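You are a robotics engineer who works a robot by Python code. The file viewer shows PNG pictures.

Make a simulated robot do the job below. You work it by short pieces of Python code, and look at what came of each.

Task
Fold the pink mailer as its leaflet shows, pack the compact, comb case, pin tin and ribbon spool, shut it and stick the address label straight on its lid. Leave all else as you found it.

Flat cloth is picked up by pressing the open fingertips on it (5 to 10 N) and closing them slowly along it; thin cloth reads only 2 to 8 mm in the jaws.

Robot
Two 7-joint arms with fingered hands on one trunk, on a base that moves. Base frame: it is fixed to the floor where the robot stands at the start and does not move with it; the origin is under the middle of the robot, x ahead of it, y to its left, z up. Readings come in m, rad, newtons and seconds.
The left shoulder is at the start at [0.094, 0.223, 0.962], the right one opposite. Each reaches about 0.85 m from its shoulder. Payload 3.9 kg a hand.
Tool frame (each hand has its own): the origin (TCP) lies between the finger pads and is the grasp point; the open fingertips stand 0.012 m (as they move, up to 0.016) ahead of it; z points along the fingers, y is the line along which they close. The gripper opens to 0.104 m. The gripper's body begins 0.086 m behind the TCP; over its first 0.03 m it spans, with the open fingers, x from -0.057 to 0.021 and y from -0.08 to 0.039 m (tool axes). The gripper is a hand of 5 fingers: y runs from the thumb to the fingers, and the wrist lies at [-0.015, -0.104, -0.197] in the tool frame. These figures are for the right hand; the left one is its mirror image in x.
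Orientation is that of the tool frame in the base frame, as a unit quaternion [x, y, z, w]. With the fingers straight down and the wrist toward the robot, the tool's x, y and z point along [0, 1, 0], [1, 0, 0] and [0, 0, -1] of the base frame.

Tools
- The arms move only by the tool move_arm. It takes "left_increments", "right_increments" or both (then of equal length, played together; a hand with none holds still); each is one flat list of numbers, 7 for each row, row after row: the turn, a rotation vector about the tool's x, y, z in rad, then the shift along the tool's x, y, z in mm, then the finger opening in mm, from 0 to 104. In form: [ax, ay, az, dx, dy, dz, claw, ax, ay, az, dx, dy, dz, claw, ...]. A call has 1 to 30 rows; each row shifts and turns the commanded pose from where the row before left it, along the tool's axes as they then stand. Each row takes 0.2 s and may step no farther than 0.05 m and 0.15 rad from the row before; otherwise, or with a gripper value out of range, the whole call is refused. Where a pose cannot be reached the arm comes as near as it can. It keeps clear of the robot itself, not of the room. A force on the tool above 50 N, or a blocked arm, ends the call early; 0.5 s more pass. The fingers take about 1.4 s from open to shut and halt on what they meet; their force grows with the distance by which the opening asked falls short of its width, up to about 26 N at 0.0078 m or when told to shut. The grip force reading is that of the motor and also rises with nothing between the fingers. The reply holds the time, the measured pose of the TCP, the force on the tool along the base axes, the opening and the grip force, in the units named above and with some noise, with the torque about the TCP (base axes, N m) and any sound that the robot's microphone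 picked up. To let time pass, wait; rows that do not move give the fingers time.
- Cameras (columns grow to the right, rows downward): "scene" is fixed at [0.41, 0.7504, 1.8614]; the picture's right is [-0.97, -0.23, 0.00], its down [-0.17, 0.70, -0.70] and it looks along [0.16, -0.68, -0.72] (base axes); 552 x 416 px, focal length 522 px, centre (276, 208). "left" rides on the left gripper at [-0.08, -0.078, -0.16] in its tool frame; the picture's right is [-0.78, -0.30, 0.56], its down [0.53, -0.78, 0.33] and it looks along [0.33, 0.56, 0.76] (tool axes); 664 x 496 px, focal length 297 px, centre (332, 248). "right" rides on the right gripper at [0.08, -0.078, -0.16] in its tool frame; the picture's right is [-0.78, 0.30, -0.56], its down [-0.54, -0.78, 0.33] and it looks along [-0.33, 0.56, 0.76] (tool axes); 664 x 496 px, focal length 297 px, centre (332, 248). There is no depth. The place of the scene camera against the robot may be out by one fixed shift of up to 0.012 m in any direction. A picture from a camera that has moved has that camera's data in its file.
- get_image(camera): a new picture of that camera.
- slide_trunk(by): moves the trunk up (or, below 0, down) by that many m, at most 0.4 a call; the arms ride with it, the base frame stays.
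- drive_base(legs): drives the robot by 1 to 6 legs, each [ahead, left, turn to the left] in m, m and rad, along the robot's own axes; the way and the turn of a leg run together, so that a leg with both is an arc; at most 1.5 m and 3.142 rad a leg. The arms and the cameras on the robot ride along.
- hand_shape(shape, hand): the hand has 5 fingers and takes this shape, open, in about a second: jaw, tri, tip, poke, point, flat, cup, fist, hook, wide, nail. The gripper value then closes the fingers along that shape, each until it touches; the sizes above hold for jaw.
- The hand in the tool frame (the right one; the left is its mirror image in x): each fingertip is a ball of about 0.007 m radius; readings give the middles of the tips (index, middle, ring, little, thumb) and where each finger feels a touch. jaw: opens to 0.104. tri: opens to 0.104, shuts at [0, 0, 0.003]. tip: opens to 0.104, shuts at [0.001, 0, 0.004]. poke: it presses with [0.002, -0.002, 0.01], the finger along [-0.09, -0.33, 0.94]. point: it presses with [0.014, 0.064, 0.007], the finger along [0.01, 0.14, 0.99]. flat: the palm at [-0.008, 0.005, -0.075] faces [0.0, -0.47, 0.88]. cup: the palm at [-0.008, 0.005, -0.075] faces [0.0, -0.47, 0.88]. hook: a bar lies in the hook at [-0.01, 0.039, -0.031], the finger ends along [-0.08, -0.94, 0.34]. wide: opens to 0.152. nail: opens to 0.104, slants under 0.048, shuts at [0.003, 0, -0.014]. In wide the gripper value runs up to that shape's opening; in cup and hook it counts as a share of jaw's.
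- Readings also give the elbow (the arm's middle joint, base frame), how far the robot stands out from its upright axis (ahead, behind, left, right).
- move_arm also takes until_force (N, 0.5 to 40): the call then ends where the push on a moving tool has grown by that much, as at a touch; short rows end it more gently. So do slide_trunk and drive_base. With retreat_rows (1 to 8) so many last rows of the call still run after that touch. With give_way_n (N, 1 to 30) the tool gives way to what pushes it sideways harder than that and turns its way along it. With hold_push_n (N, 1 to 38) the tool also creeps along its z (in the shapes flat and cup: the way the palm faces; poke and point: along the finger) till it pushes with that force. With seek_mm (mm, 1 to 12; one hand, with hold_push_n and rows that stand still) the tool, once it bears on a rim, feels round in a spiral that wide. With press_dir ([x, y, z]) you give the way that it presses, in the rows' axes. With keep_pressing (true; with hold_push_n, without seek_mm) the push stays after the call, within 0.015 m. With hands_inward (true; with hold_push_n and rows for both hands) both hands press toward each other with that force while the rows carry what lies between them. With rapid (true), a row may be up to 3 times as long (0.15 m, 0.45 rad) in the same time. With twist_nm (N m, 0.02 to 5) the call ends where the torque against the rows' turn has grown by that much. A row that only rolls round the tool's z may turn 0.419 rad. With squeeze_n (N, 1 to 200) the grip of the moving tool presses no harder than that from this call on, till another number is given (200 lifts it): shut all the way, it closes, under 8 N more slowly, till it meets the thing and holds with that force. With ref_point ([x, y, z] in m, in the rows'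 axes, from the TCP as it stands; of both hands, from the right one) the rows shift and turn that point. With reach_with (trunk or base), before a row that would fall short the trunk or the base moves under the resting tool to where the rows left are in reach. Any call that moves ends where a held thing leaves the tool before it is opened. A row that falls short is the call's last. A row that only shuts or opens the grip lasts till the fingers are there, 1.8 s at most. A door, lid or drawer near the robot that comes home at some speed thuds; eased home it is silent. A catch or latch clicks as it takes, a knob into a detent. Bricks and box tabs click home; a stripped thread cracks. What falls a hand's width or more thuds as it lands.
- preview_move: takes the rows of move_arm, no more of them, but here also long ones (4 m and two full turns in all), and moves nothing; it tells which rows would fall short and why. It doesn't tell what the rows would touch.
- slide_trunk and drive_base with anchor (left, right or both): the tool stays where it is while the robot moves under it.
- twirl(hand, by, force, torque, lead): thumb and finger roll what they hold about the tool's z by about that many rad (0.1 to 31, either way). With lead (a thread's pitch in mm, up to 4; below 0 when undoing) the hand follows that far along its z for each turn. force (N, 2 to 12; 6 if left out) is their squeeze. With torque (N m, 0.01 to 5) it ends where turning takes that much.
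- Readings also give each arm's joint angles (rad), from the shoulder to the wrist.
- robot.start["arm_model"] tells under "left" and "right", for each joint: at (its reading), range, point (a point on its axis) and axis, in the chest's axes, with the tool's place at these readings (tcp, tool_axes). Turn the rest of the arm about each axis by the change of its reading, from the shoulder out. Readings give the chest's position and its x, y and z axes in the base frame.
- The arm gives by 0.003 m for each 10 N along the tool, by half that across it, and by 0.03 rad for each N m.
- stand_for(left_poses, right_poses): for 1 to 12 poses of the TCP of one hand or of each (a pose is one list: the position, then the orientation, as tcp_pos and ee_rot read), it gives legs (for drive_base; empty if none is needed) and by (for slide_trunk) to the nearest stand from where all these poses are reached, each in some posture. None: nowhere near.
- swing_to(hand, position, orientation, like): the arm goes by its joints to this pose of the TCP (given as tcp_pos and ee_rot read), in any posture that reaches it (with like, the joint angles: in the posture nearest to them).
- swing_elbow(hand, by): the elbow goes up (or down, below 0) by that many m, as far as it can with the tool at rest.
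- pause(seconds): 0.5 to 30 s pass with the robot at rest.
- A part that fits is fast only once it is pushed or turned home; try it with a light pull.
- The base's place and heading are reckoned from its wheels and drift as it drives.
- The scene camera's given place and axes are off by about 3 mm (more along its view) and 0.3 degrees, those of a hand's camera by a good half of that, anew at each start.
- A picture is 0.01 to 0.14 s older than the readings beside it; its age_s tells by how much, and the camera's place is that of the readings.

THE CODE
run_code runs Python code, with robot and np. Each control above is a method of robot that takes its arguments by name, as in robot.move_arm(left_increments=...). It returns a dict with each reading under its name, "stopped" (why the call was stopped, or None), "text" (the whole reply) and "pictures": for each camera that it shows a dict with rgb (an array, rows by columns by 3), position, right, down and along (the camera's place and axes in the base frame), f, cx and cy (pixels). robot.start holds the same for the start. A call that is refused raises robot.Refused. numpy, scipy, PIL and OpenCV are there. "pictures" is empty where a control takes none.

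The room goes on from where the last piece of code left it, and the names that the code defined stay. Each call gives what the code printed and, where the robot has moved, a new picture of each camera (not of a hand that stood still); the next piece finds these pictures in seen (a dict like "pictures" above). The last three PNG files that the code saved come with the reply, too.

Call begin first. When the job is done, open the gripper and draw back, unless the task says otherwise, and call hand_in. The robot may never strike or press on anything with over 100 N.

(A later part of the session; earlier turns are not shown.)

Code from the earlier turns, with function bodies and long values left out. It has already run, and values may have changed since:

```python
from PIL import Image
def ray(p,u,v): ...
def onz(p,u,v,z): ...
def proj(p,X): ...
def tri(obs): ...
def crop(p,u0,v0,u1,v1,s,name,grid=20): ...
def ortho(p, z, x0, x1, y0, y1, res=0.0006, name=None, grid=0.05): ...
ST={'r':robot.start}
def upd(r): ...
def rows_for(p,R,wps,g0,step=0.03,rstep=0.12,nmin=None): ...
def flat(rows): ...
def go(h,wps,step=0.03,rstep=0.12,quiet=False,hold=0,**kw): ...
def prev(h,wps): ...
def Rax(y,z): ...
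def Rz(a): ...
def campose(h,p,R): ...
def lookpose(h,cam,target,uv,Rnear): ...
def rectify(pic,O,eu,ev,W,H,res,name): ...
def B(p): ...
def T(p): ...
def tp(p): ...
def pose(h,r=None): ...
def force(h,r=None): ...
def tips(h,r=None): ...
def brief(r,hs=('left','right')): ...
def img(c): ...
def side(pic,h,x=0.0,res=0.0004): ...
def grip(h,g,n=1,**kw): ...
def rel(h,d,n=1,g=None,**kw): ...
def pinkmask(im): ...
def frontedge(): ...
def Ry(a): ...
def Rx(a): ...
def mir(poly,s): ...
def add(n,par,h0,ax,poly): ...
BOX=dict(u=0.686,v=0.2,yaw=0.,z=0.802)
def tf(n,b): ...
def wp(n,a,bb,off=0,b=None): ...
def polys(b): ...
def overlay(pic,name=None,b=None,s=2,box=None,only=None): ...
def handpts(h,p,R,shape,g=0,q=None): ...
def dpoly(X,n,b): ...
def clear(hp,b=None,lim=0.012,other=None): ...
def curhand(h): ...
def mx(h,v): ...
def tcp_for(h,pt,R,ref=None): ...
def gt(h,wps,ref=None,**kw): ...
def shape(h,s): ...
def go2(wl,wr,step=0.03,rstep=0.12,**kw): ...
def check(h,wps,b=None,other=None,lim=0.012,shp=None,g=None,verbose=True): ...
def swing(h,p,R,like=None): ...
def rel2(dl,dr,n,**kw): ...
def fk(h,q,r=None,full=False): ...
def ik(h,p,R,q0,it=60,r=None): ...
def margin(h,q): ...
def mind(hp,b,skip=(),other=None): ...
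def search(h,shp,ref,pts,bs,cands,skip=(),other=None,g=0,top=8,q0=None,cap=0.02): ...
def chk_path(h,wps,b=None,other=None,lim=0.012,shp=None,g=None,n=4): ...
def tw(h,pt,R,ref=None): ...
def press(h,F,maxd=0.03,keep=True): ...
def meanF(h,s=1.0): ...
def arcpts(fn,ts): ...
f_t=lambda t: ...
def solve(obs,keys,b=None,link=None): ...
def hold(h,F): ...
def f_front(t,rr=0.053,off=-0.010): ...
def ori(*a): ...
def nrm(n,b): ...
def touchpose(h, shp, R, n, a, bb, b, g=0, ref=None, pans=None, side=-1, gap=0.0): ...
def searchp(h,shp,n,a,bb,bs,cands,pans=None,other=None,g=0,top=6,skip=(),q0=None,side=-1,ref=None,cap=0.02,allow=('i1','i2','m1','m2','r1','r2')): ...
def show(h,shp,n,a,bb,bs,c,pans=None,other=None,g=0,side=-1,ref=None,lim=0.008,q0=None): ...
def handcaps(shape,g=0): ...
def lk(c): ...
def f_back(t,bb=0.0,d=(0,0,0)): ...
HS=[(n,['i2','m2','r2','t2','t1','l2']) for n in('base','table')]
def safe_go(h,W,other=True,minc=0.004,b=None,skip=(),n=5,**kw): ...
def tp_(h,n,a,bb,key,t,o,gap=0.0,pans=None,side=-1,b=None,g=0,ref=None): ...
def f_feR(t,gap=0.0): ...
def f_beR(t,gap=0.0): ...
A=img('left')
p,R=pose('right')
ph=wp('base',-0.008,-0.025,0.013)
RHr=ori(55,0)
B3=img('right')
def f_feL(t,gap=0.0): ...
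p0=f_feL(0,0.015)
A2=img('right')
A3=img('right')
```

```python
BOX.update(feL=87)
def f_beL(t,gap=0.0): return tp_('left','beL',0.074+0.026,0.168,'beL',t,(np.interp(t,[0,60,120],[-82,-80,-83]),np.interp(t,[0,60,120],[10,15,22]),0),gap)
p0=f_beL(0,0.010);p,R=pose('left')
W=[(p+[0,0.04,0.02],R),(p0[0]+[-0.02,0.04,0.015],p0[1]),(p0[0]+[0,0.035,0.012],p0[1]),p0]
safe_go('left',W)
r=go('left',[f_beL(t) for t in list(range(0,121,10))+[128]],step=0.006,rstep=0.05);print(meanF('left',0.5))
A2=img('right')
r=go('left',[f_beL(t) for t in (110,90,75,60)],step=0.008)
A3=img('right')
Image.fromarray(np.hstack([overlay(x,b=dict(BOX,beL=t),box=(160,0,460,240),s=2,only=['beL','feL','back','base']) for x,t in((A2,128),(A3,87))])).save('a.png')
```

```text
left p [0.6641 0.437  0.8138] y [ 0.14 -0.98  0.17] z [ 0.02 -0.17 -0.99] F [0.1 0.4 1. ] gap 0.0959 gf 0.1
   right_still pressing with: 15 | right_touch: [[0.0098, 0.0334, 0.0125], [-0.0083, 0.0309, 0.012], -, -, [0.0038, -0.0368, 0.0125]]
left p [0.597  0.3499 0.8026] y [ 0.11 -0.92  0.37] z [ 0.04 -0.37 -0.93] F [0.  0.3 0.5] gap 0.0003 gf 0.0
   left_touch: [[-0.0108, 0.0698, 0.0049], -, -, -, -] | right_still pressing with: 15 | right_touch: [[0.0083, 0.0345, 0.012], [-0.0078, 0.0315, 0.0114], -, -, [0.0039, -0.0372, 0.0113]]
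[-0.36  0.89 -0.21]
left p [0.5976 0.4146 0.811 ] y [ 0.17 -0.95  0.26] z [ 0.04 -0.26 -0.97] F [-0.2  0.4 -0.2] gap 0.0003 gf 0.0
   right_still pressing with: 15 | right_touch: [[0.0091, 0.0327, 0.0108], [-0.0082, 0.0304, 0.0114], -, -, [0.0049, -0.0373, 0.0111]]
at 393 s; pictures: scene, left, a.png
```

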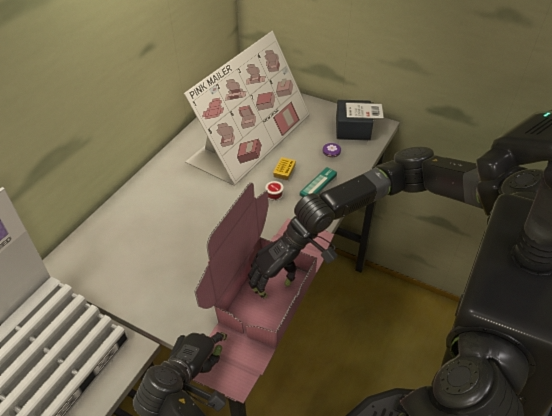

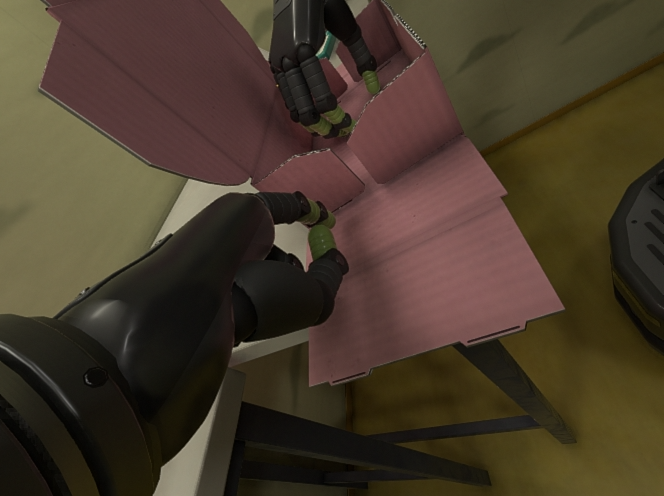

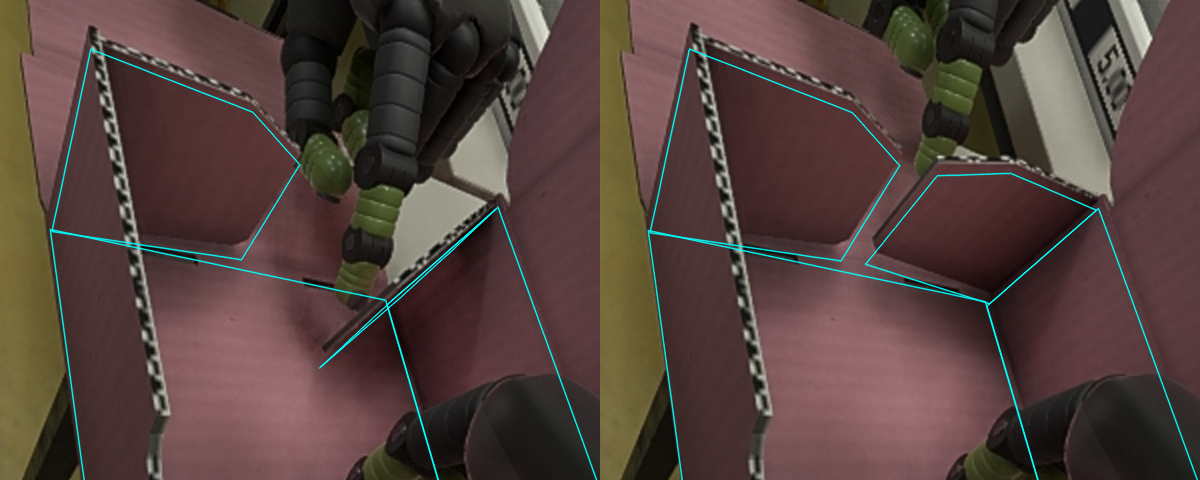

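```python
BOX.update(beL=86)
p,R=pose('left')
safe_go('left',[(p+[0,0.03,0.03],R),([0.52,0.50,0.90],ori(-60,15))])
shape('left','flat')
r=rel('right',[0,0,0.012],3)
ph=wp('base',-0.006,-0.048,0.013)
safe_go('right',[(ph+[0,0,0.012],RHr,40)],skip=HS,minc=0.002)
press('right',18,0.025);print(tips('right'))
hpR=curhand('right')
Bs=[dict(BOX,outL=t) for t in(0,30,60,90)]
searchp('left','flat','inL',-0.01,0.238,Bs,[((y0,p0,0),(y1,p1,0)) for y0 in(-45,-60,-75) for y1 in(-60,-75,-90) for p0 in(40,50,60) for p1 in(15,30)],other=hpR,top=6)
A=img('left');overlay(A,'a.png');
```

```text
left p [0.5213 0.4993 0.8993] y [ 0.48 -0.84  0.26] z [ 0.13 -0.23 -0.97] F [-0.1 -0.1  0. ] gap 0.0003 gf 0.1
   right_still pressing with: 15 | right_touch: [[0.0097, 0.0338, 0.0119], [-0.0072, 0.0319, 0.0121], -, -, [0.0033, -0.0359, 0.012]]
right p [0.5625 0.1523 0.8254] y [0.58 0.82 0.  ] z [-0.    0.01 -1.  ] F [-0.3  0.7 -0.3] gap 0.0391 gf 0.0
right p [0.5618 0.1527 0.8151] y [0.58 0.82 0.01] z [ 0.    0.01 -1.  ] F [-1.  -1.6 18.3] gap 0.0418 gf 0.0
   left_mean force: [-0.01, 0.11, 0.05] | right_mean force: [-0.69, -0.81, 15.39] | right_still pressing with: 18 | right_touch: [[0.0102, 0.0272, 0.0121], [-0.0072, 0.0264, 0.0121], -, -, [0.0039, -0.0326, 0.0108]]
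[[0.5731 0.1777 0.8113]
 [0.5864 0.1684 0.811 ]
 [0.5994 0.1596 0.8144]
 [0.6134 0.1542 0.8274]
 [0.5454 0.1291 0.8112]]
((-75, 40, 0), (-60, 30, 0)) 0.54 18 table/m2@0 m1 m2 i2 i2 [ 0.68  1.27 -1.02  1.97 -0.88  0.38  1.95]
((-75, 40, 0), (-75, 15, 0)) 0.56 18 table/m2@0 m1 m2 m2 m2 [ 0.96  1.15 -1.03  1.81 -1.13  0.92  2.17]
((-75, 40, 0), (-75, 30, 0)) 0.56 18 table/m2@0 m1 m2 m2 m2 [ 0.73  1.12 -0.93  1.71 -0.8   0.82  1.76]
((-75, 40, 0), (-90, 15, 0)) 0.56 18 table/m2@0 m1 m2 m2 m2 [ 1.05  0.99 -1.03  1.53 -1.03  1.23  1.89]
((-75, 40, 0), (-90, 30, 0)) 0.56 18 table/m2@0 m1 m2 m2 m2 [ 0.89  0.94 -0.95  1.4  -0.8   1.22  1.63]
((-75, 40, 0), (-60, 15, 0)) 0.38 18 table/m2@0 m1 m2 i2 i2 [ 0.92  1.28 -1.09  2.05 -1.43  0.64  2.62]
at 401 s; pictures: scene, right, left, a.png
```

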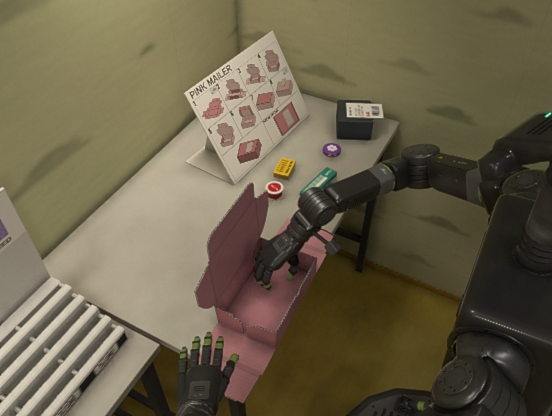

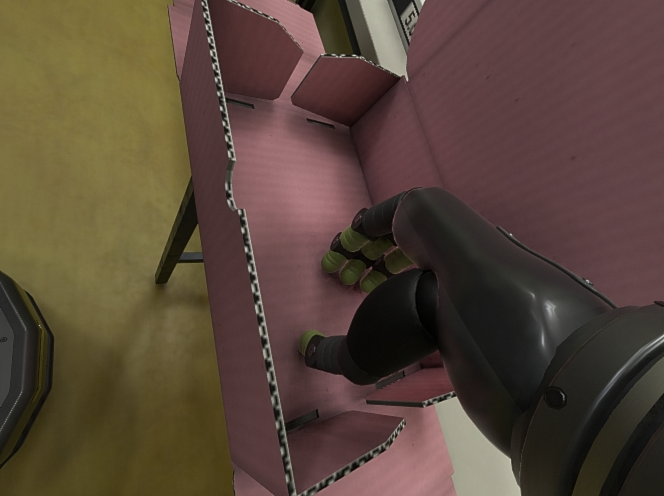

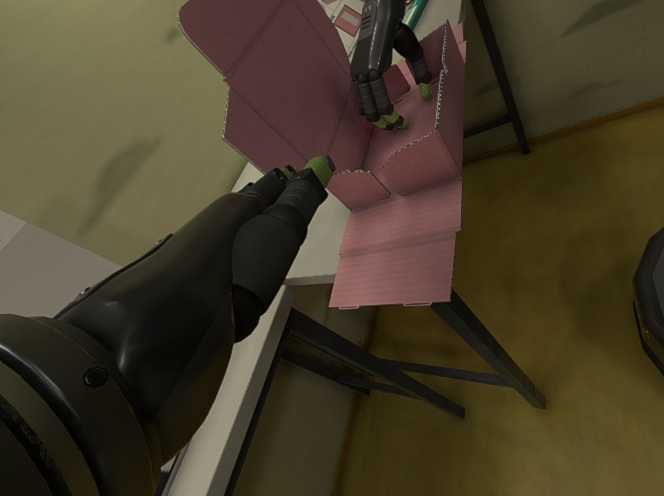

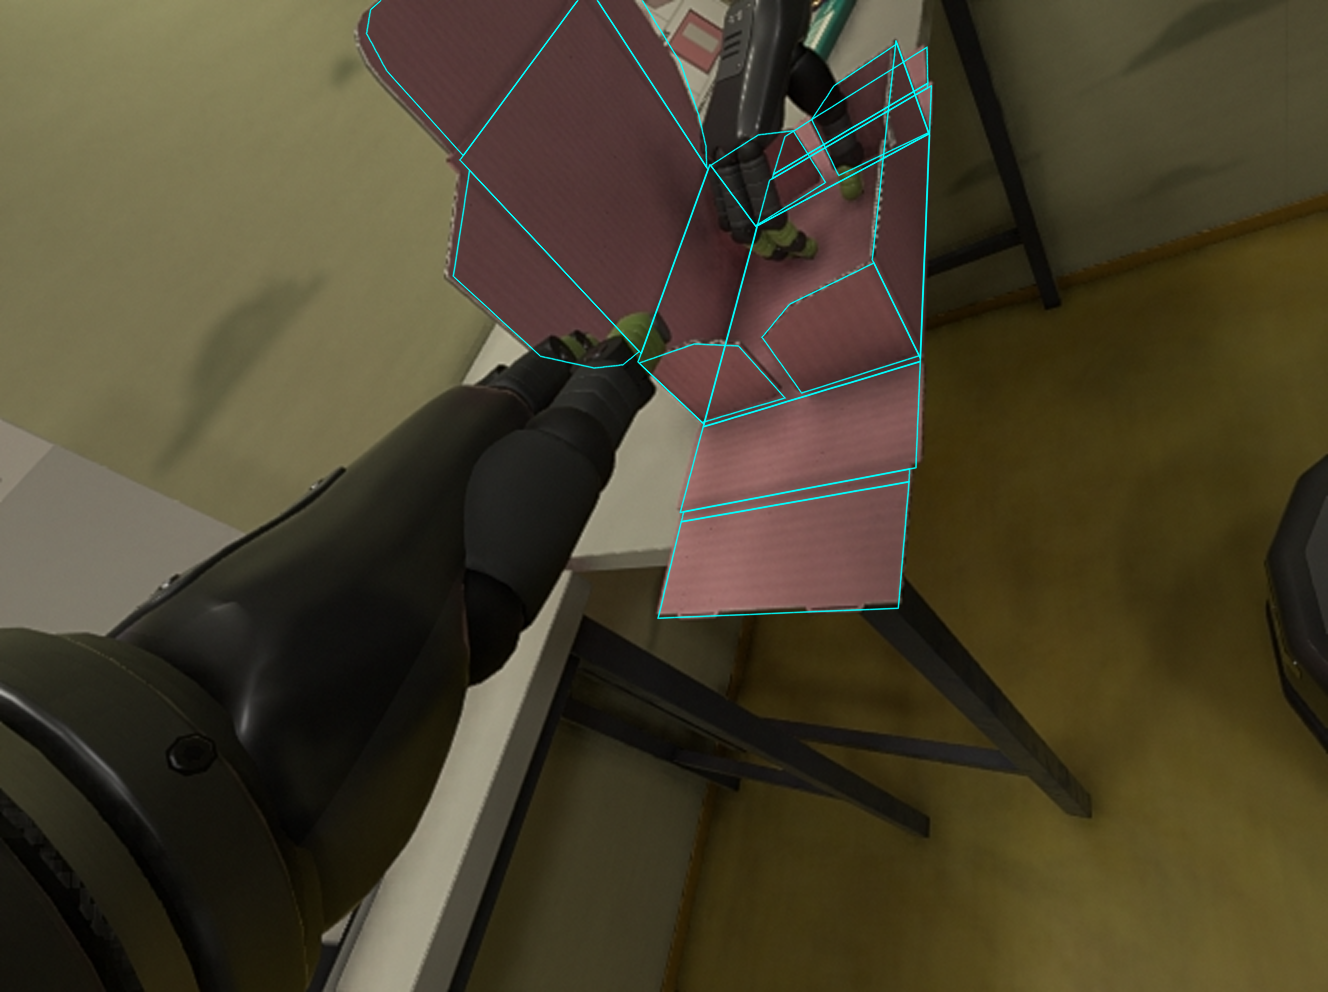

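```python
def f_wL(t,gap=0.0): return tp_('left','inL',-0.008,0.238,'outL',t,(np.interp(t,[0,90],[-75,-80]),np.interp(t,[0,90],[45,22]),0),gap)
p0=f_wL(0,0.008)
safe_go('left',[(p0[0]+[0,0.05,0.08],p0[1]),(p0[0]+[0,0.05,0.0],p0[1]),p0])
for ts in([0,8,16,24,32,40],[48,56,64,72],[78,85]):
    r=go('left',[f_wL(t) for t in ts],step=0.007,rstep=0.05);print(ts[-1],meanF('left',0.6))
overlay(img('right'),'a.png',b=dict(BOX,outL=85));overlay(img('left'),'b.png',b=dict(BOX,outL=85));
```

```text
left p [0.5281 0.4958 0.6995] y [ 0.19 -0.68  0.71] z [ 0.18 -0.68 -0.71] F [ 0.3  0.3 -1. ] gap 0.0 gf 0.0
   right_still pressing with: 18 | right_touch: [[0.0099, 0.0275, 0.012], [-0.0077, 0.0264, 0.0115], -, -, [0.0047, -0.028, 0.012]]
left p [0.5278 0.4855 0.8047] y [ 0.18 -0.8   0.57] z [ 0.13 -0.55 -0.82] F [ 0.2  1.  -0.1] gap 0.0 gf 0.1
   left_touch: [-, [0.0049, 0.1151, -0.0193], -, -, -] | right_still pressing with: 18 | right_touch: [[0.0093, 0.0275, 0.0119], [-0.008, 0.0254, 0.0123], -, -, [0.0028, -0.0302, 0.0119]]
40 [-0.16  0.79 -0.57]
left p [0.5285 0.4428 0.8562] y [ 0.17 -0.88  0.45] z [ 0.08 -0.44 -0.9 ] F [0.1 0.9 0.2] gap 0.0 gf 0.0
   left_touch: [-, [0.0071, 0.1155, -0.0201], -, -, -] | right_still pressing with: 18 | right_touch: [[0.0096, 0.0269, 0.0113], [-0.0091, 0.024, 0.0108], -, -, [0.0046, -0.0272, 0.0116]]
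72 [-0.35  0.56 -0.44]
left p [0.5309 0.4177 0.869 ] y [ 0.17 -0.9   0.4 ] z [ 0.07 -0.39 -0.92] F [-0.3 -0.4 -0.6] gap 0.0 gf 0.1
   left_touch: [-, [0.0064, 0.1145, -0.0177], -, -, -] | right_still pressing with: 18 | right_touch: [[0.0089, 0.0269, 0.011], [-0.0087, 0.0244, 0.0107], -, -, [0.0048, -0.0277, 0.0102]]
85 [ 0.17  0.76 -0.07]
at 416 s; pictures: scene, left, a.png, b.png
```

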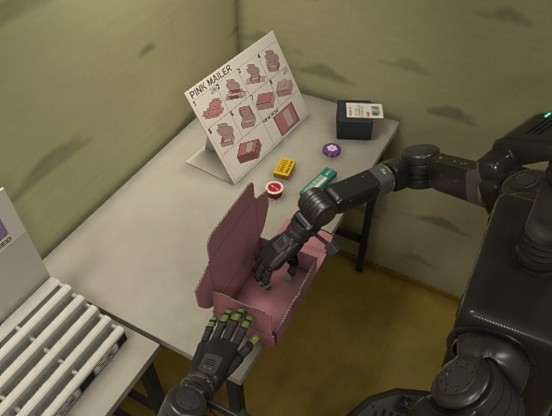

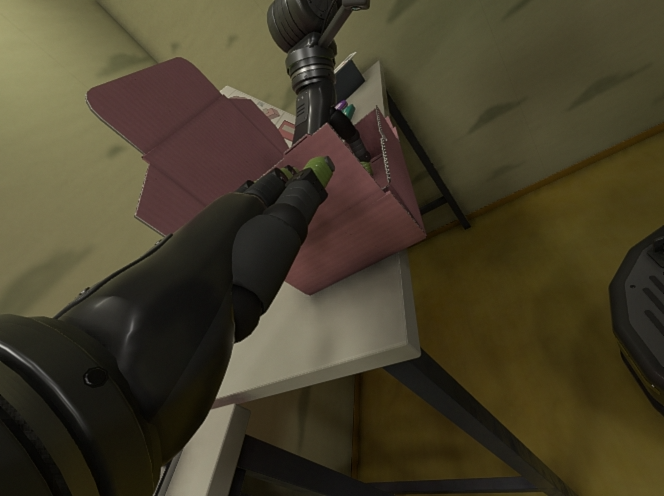

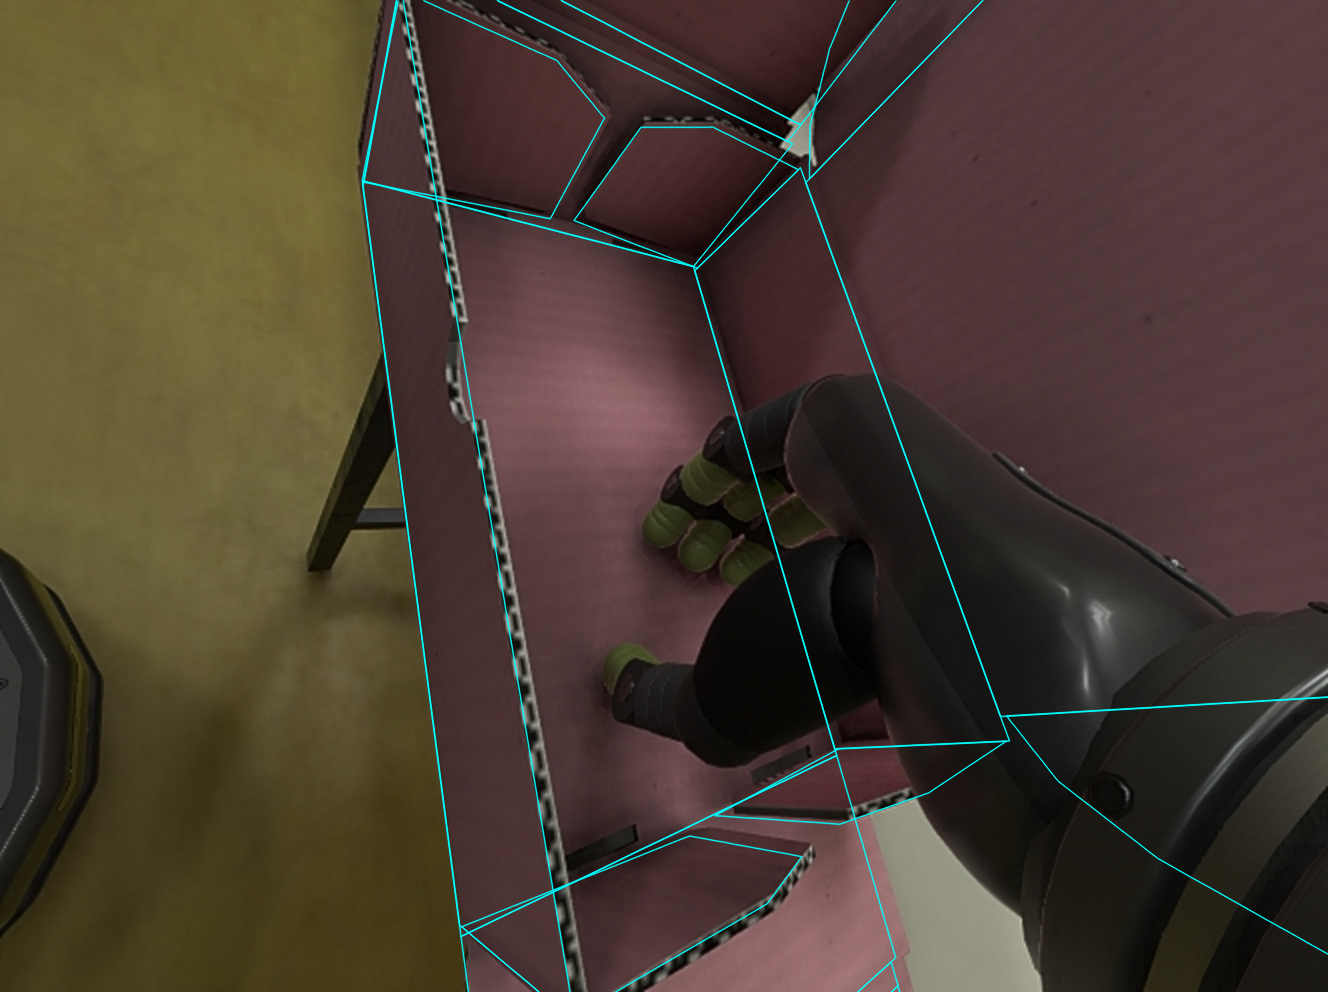

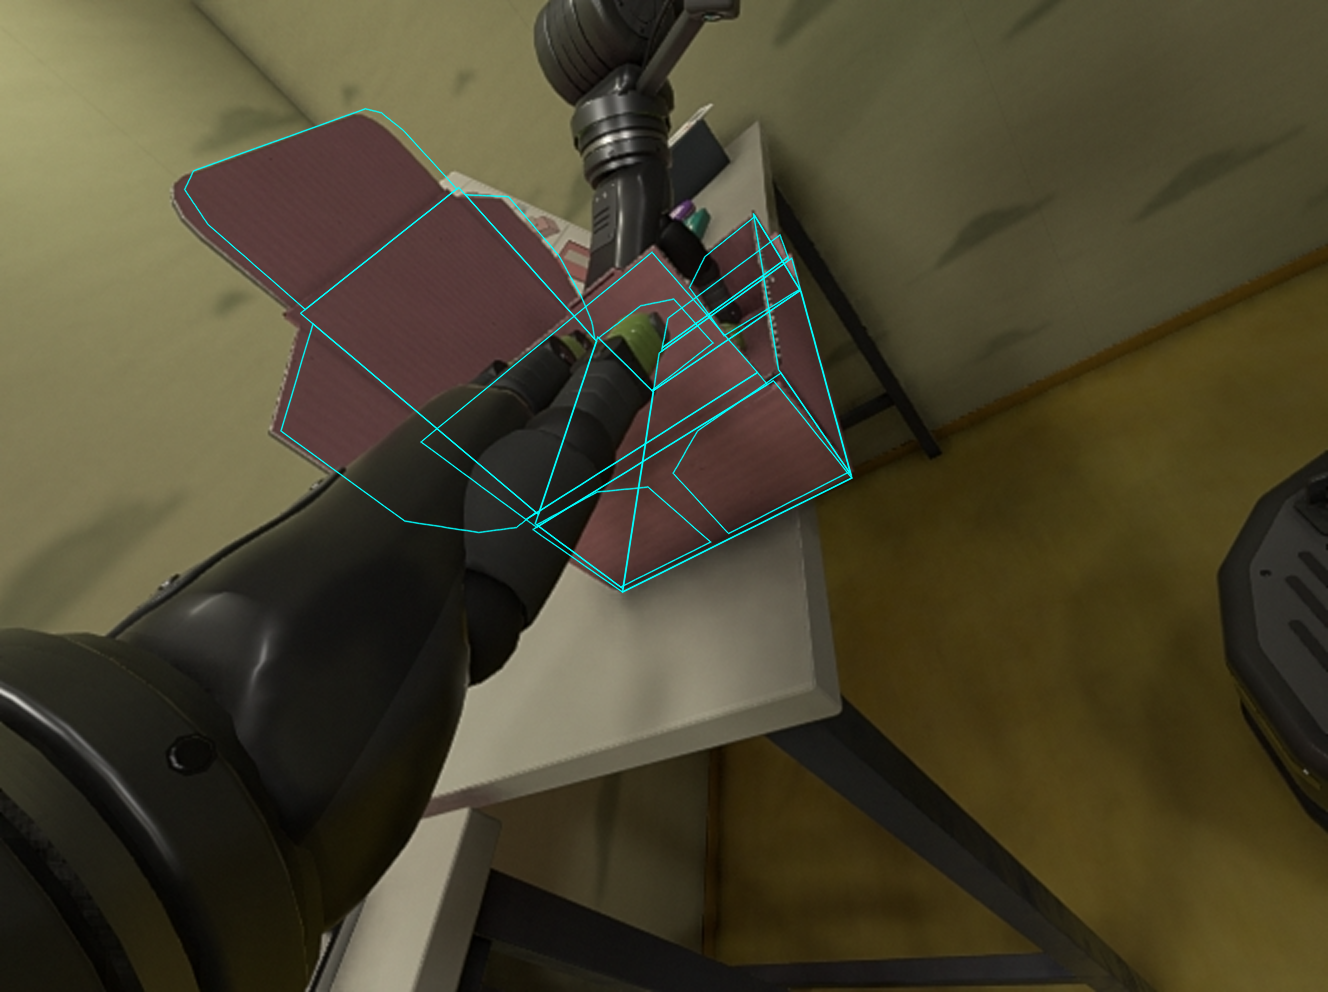

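```python
r=go('left',[f_wL(t) for t in (90,95,100)],step=0.004,rstep=0.05);print(meanF('left',1.0))
overlay(img('right'),'a.png',b=dict(BOX,outL=90,ridL=10,inL=10),box=(160,0,460,240),s=4);overlay(img('left'),'b.png',b=dict(BOX,outL=90,ridL=10,inL=10),box=(180,60,480,330),s=4);
```

```text
left p [0.5322 0.3885 0.8701] y [ 0.16 -0.91  0.38] z [ 0.06 -0.37 -0.93] F [-0.7  2.1  0.7] gap 0.0 gf 0.0
   left_touch: [-, [0.0074, 0.1118, -0.0165], -, -, -] | right_still pressing with: 18 | right_touch: [[0.0106, 0.0272, 0.0108], [-0.0086, 0.0234, 0.0112], -, -, [0.0038, -0.0269, 0.0114]]
[ 0.05  1.3  -0.04]
at 419 s; pictures: scene, left, a.png, b.png
```

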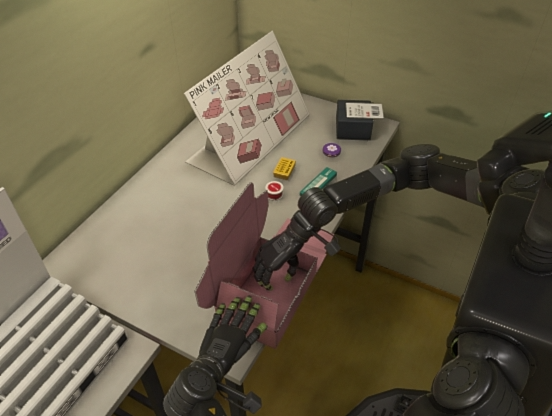

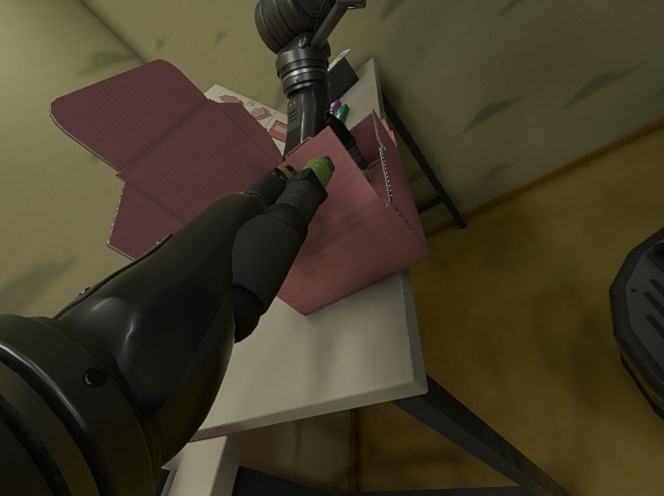

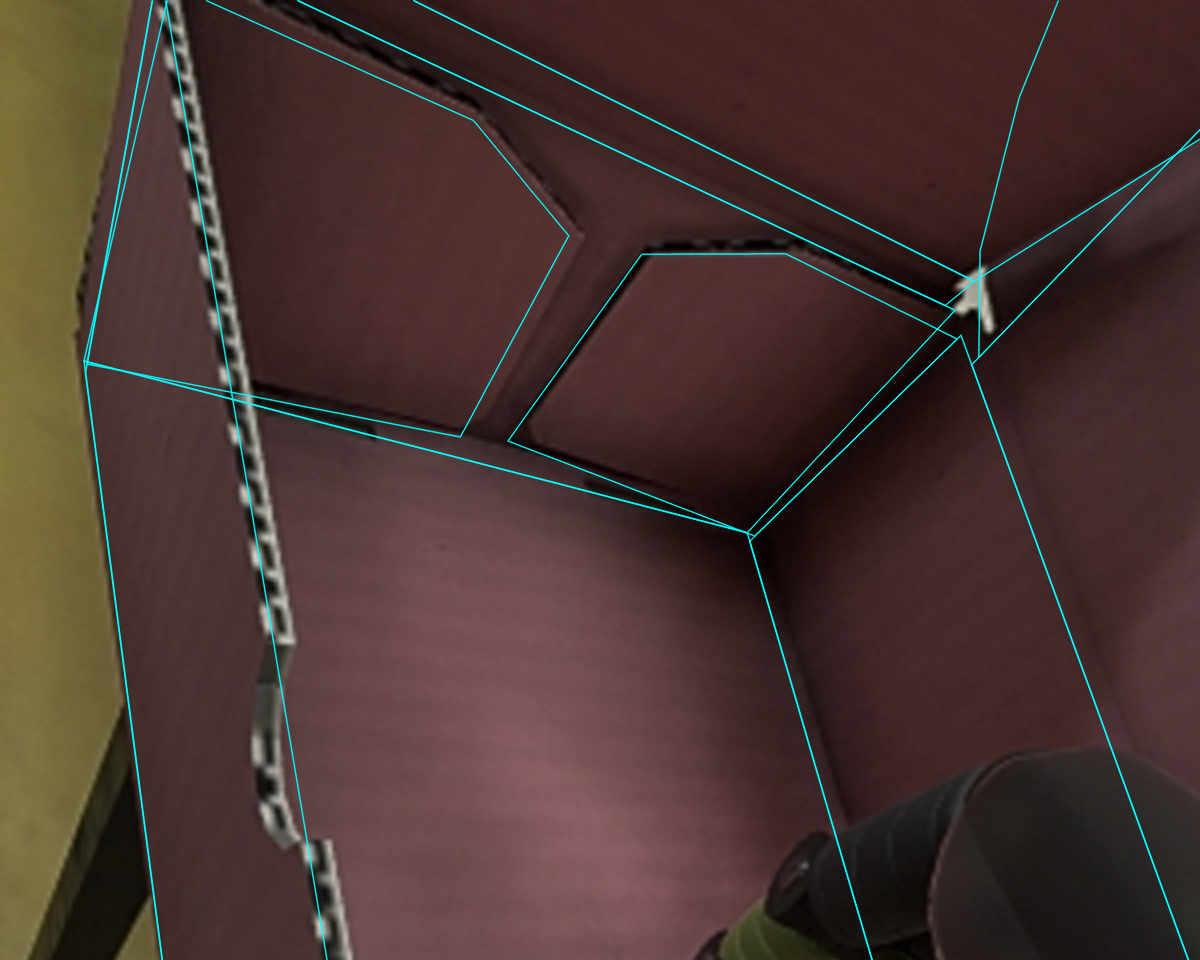

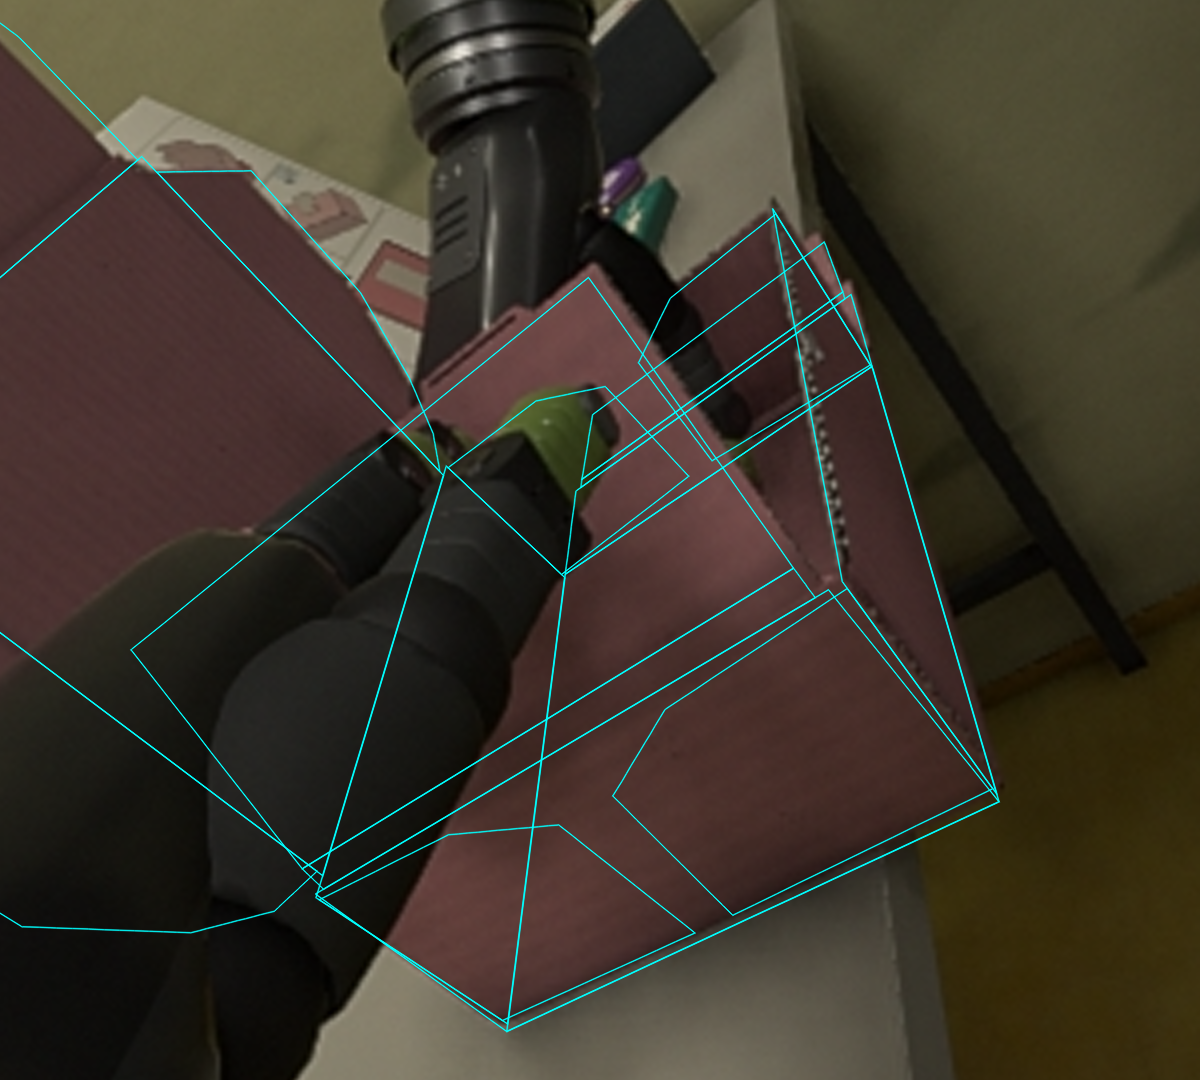

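```python
r=go('left',[f_wL(t) for t in (85,70,55,42)],step=0.01)
A=img('left');overlay(A,'a.png',b=dict(BOX,outL=57))
BOX.update(outL=57)
p,R=pose('left')
safe_go('left',[(p+[0,0.03,0.02],R),([0.52,0.47,1.0],ori(-55,0))],minc=0.0)
shape('left','jaw');r=go('left',[(None,None,40)])
r=rel('right',[0,0,0.01],3)
safe_go('right',[(pose('right')[0]+[-0.01,0,0.10],None),([0.50,-0.02,0.95],ori(50,5))],skip=HS)
overlay(img('left'),'b.png');overlay(img('right'),'c.png');
```

```text
left p [0.5264 0.4831 0.8086] y [ 0.18 -0.81  0.56] z [ 0.13 -0.55 -0.83] F [ 0.5 -0.1 -0.3] gap 0.0 gf 0.0
   right_still pressing with: 18 | right_touch: [[0.0098, 0.0268, 0.0113], [-0.009, 0.0241, 0.0115], -, -, [0.0037, -0.0264, 0.0104]]
left p [0.5214 0.4676 0.999 ] y [ 0.57 -0.82 -0.  ] z [-0.  0. -1.] F [-0.6  0.2  0.7] gap 0.0 gf 0.1
   right_still pressing with: 18 | right_touch: [[0.0102, 0.0274, 0.0105], [-0.0092, 0.0246, 0.0113], -, -, [0.004, -0.0273, 0.0108]]
left p [0.5214 0.4675 0.9989] y [ 0.57 -0.82 -0.  ] z [-0.  0. -1.] F [ 0.1 -0.2  0.6] gap 0.0397 gf 0.0
   left_mean force: [-0.14, 0.15, -0.11] | right_mean force: [0.01, 0.57, 17.2] | right_still pressing with: 18 | right_touch: [[0.0098, 0.0262, 0.0108], [-0.0089, 0.0244, 0.0106], -, -, [0.0037, -0.0266, 0.0115]]
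right p [0.5599 0.152  0.8351] y [0.57 0.82 0.  ] z [-0.01  0.01 -1.  ] F [ 0.5 -0.5 -0.3] gap 0.0406 gf 0.0
   stopped in row 3 (right hand): the held thing left the tool; the commanded pose is now the measured one
  STOPPED: stopped in row 3 (right hand): the held thing left the tool; the commanded pose is now the measured one
at 430 s; pictures: scene, right, left, a.png, b.png, c.png
```

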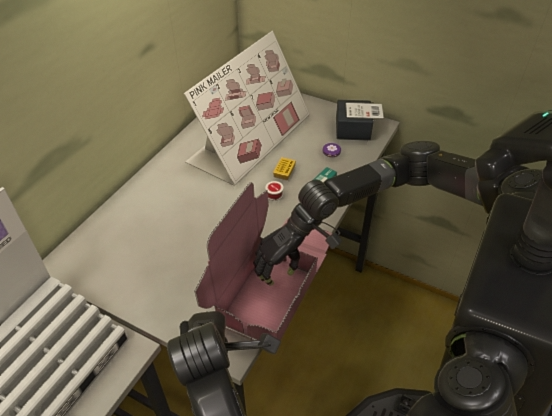

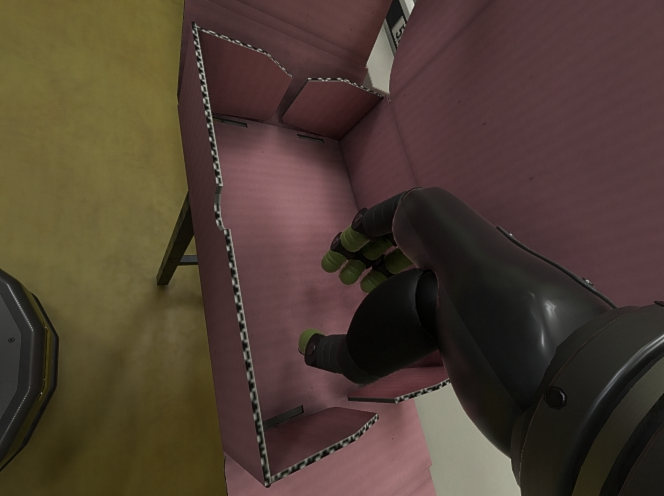

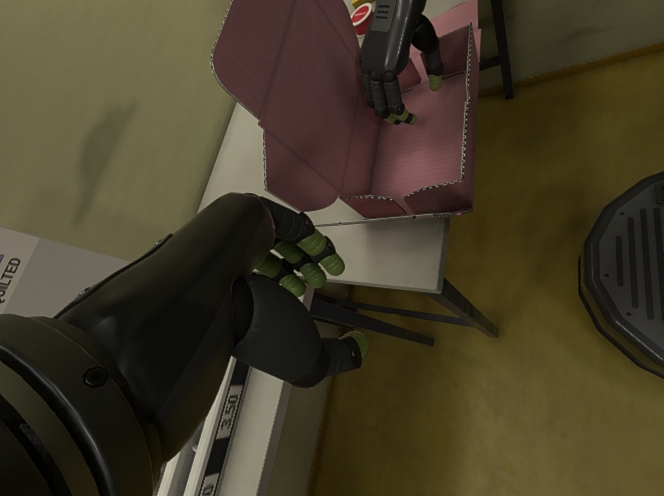

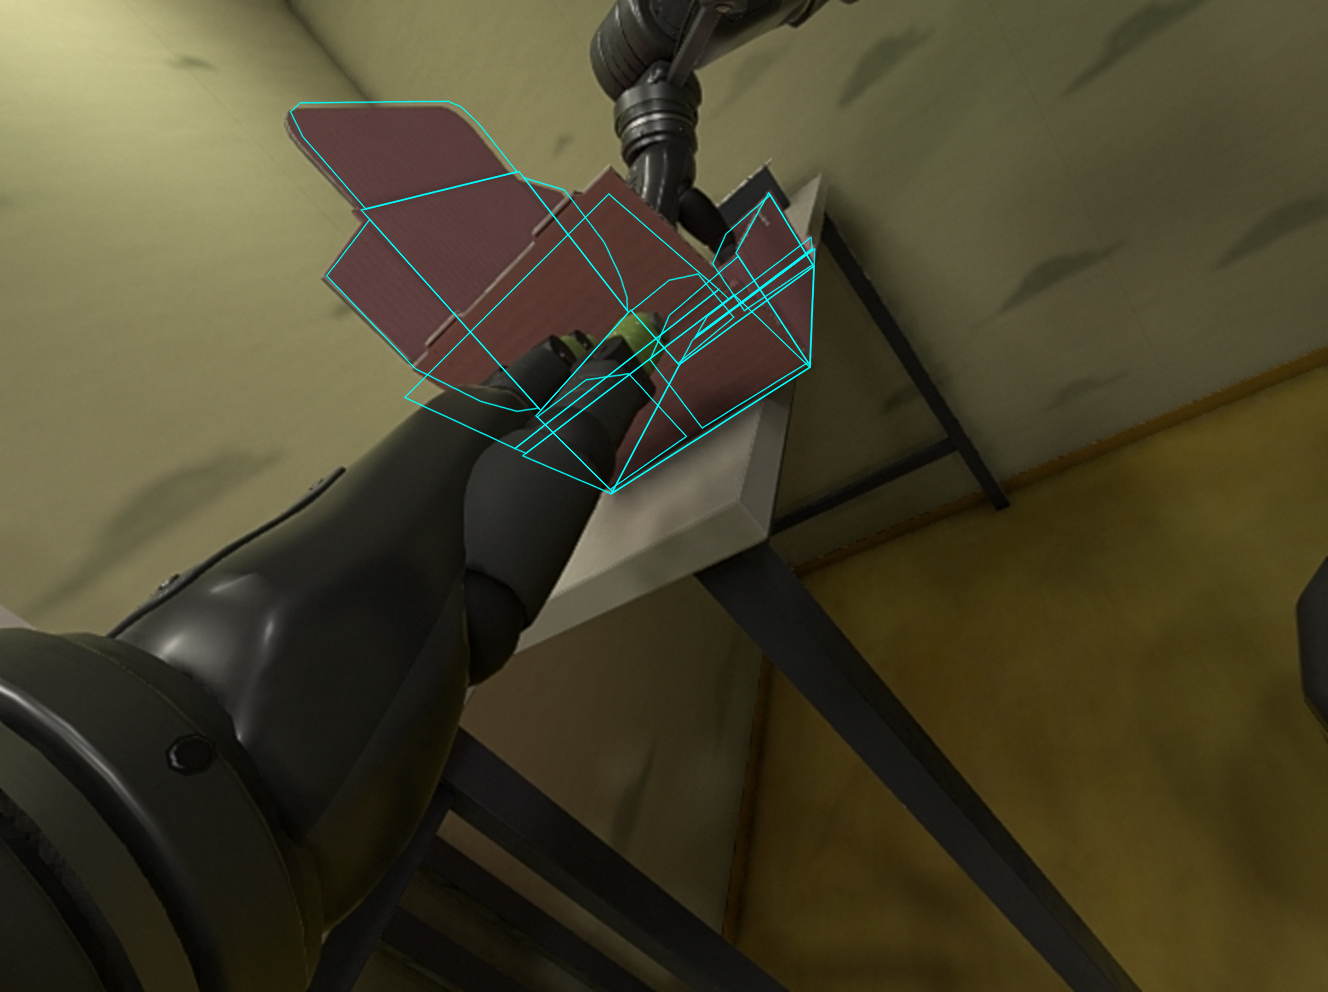

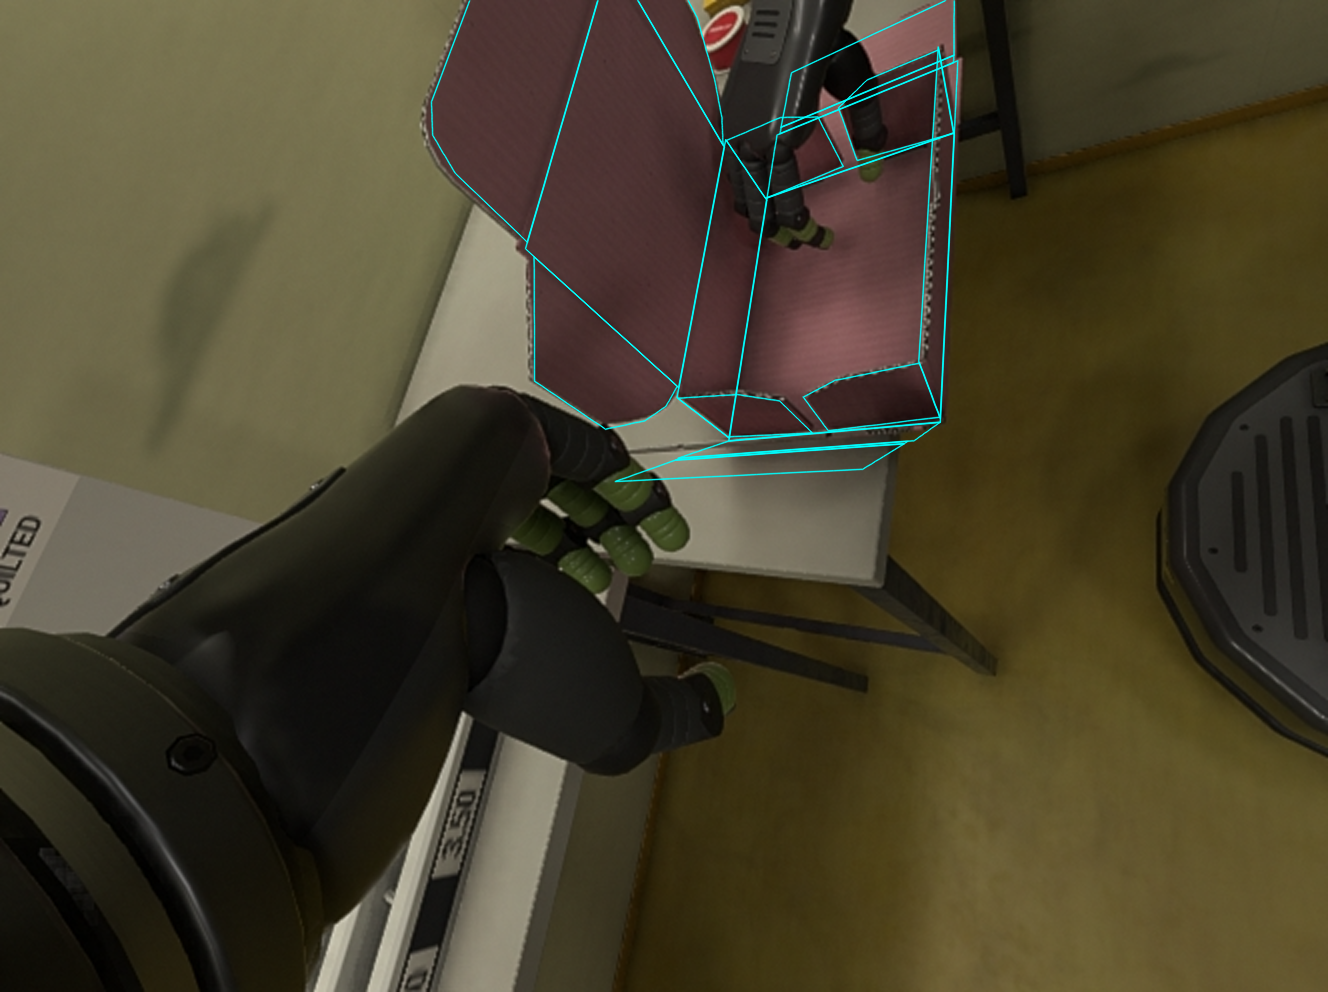

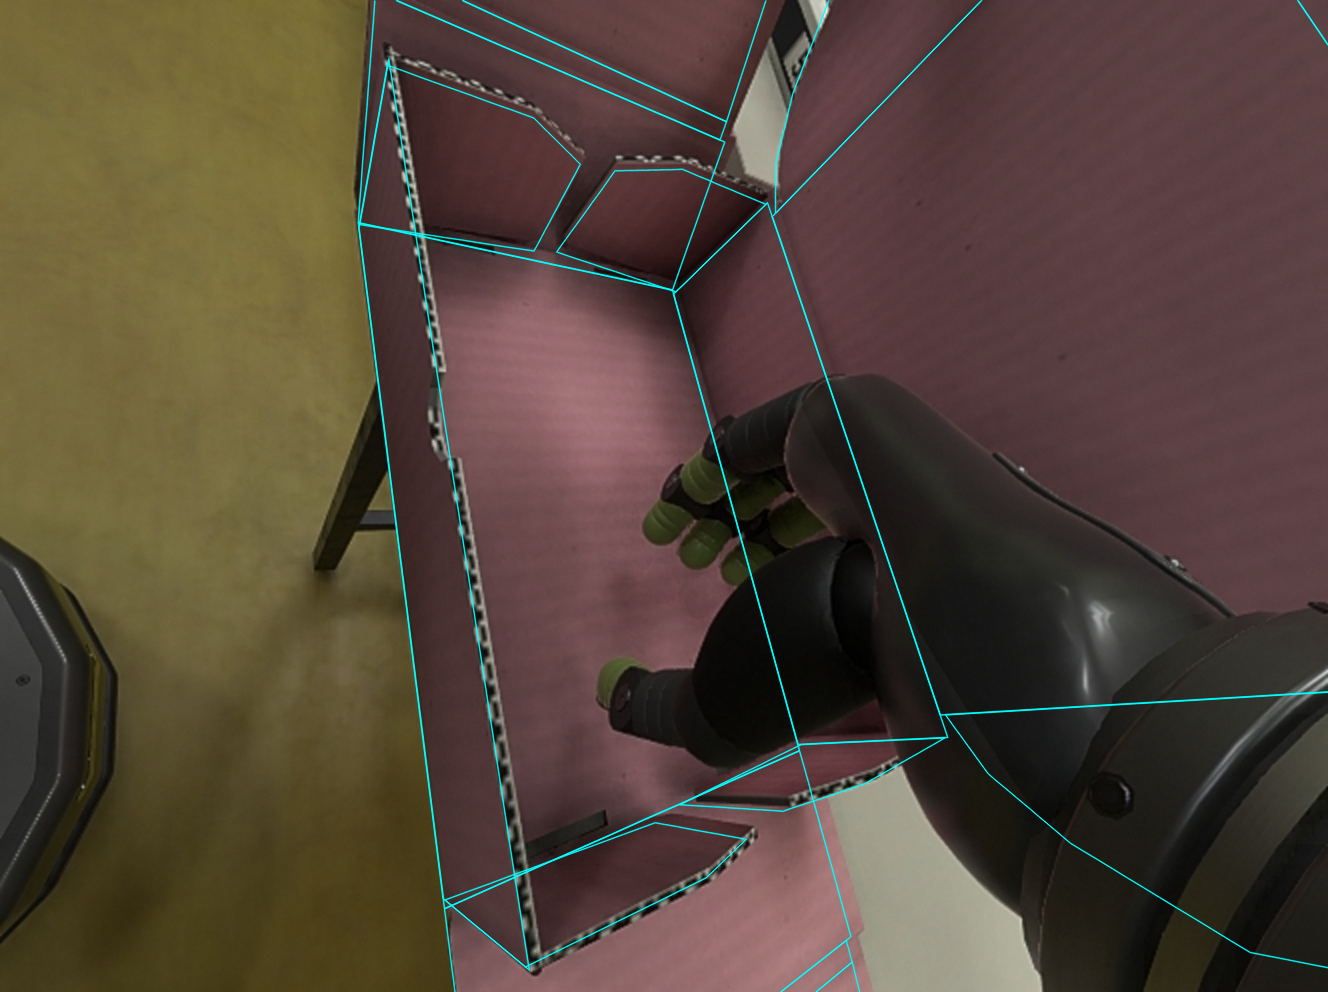

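```python
BOX.update(outL=63)
p,R=pose('right')
hp=handpts('right',p+[0,0,-0.012],R,'jaw',40);d=dpoly(hp[1],'front',BOX)-hp[2];print(d.min(),hp[0][d.argmin()],hp[1][d.argmin()])
r=go('right',[(p+[0,0,-0.012],R)])
r=go('right',[(p+[-d.min()-0.014,0,-0.012],R)],step=0.005)
r=go('right',[(p+[-0.015,0,-0.0],R)],step=0.01)
r=go('right',[(p+[-0.02,0,0.09],R),([0.49,-0.02,0.95],ori(50,5))])
A=img('left');Bp=img('right');overlay(A,'a.png');overlay(Bp,'b.png');
```

```text
0.027593250731381525 t0 [0.5372 0.1239 0.8771]
right p [0.5608 0.1504 0.8229] y [0.57 0.82 0.  ] z [-0.01  0.01 -1.  ] F [-0.2 -0.3 -0.2] gap 0.0406 gf 0.1
right p [0.5162 0.1533 0.8253] y [0.58 0.82 0.  ] z [-0.  0. -1.] F [-0.1  0.6 -0.1] gap 0.0406 gf 0.1
right p [0.5466 0.1525 0.8322] y [0.58 0.82 0.  ] z [-0.  0. -1.] F [ 0.1 -0.3 -0.5] gap 0.0406 gf 0.0
right p [ 0.4898 -0.0216  0.9489] y [0.64 0.76 0.09] z [ 0.06  0.07 -1.  ] F [ 0.3 -0.   0.1] gap 0.0407 gf 0.0
at 437 s; pictures: scene, right, a.png, b.png
```

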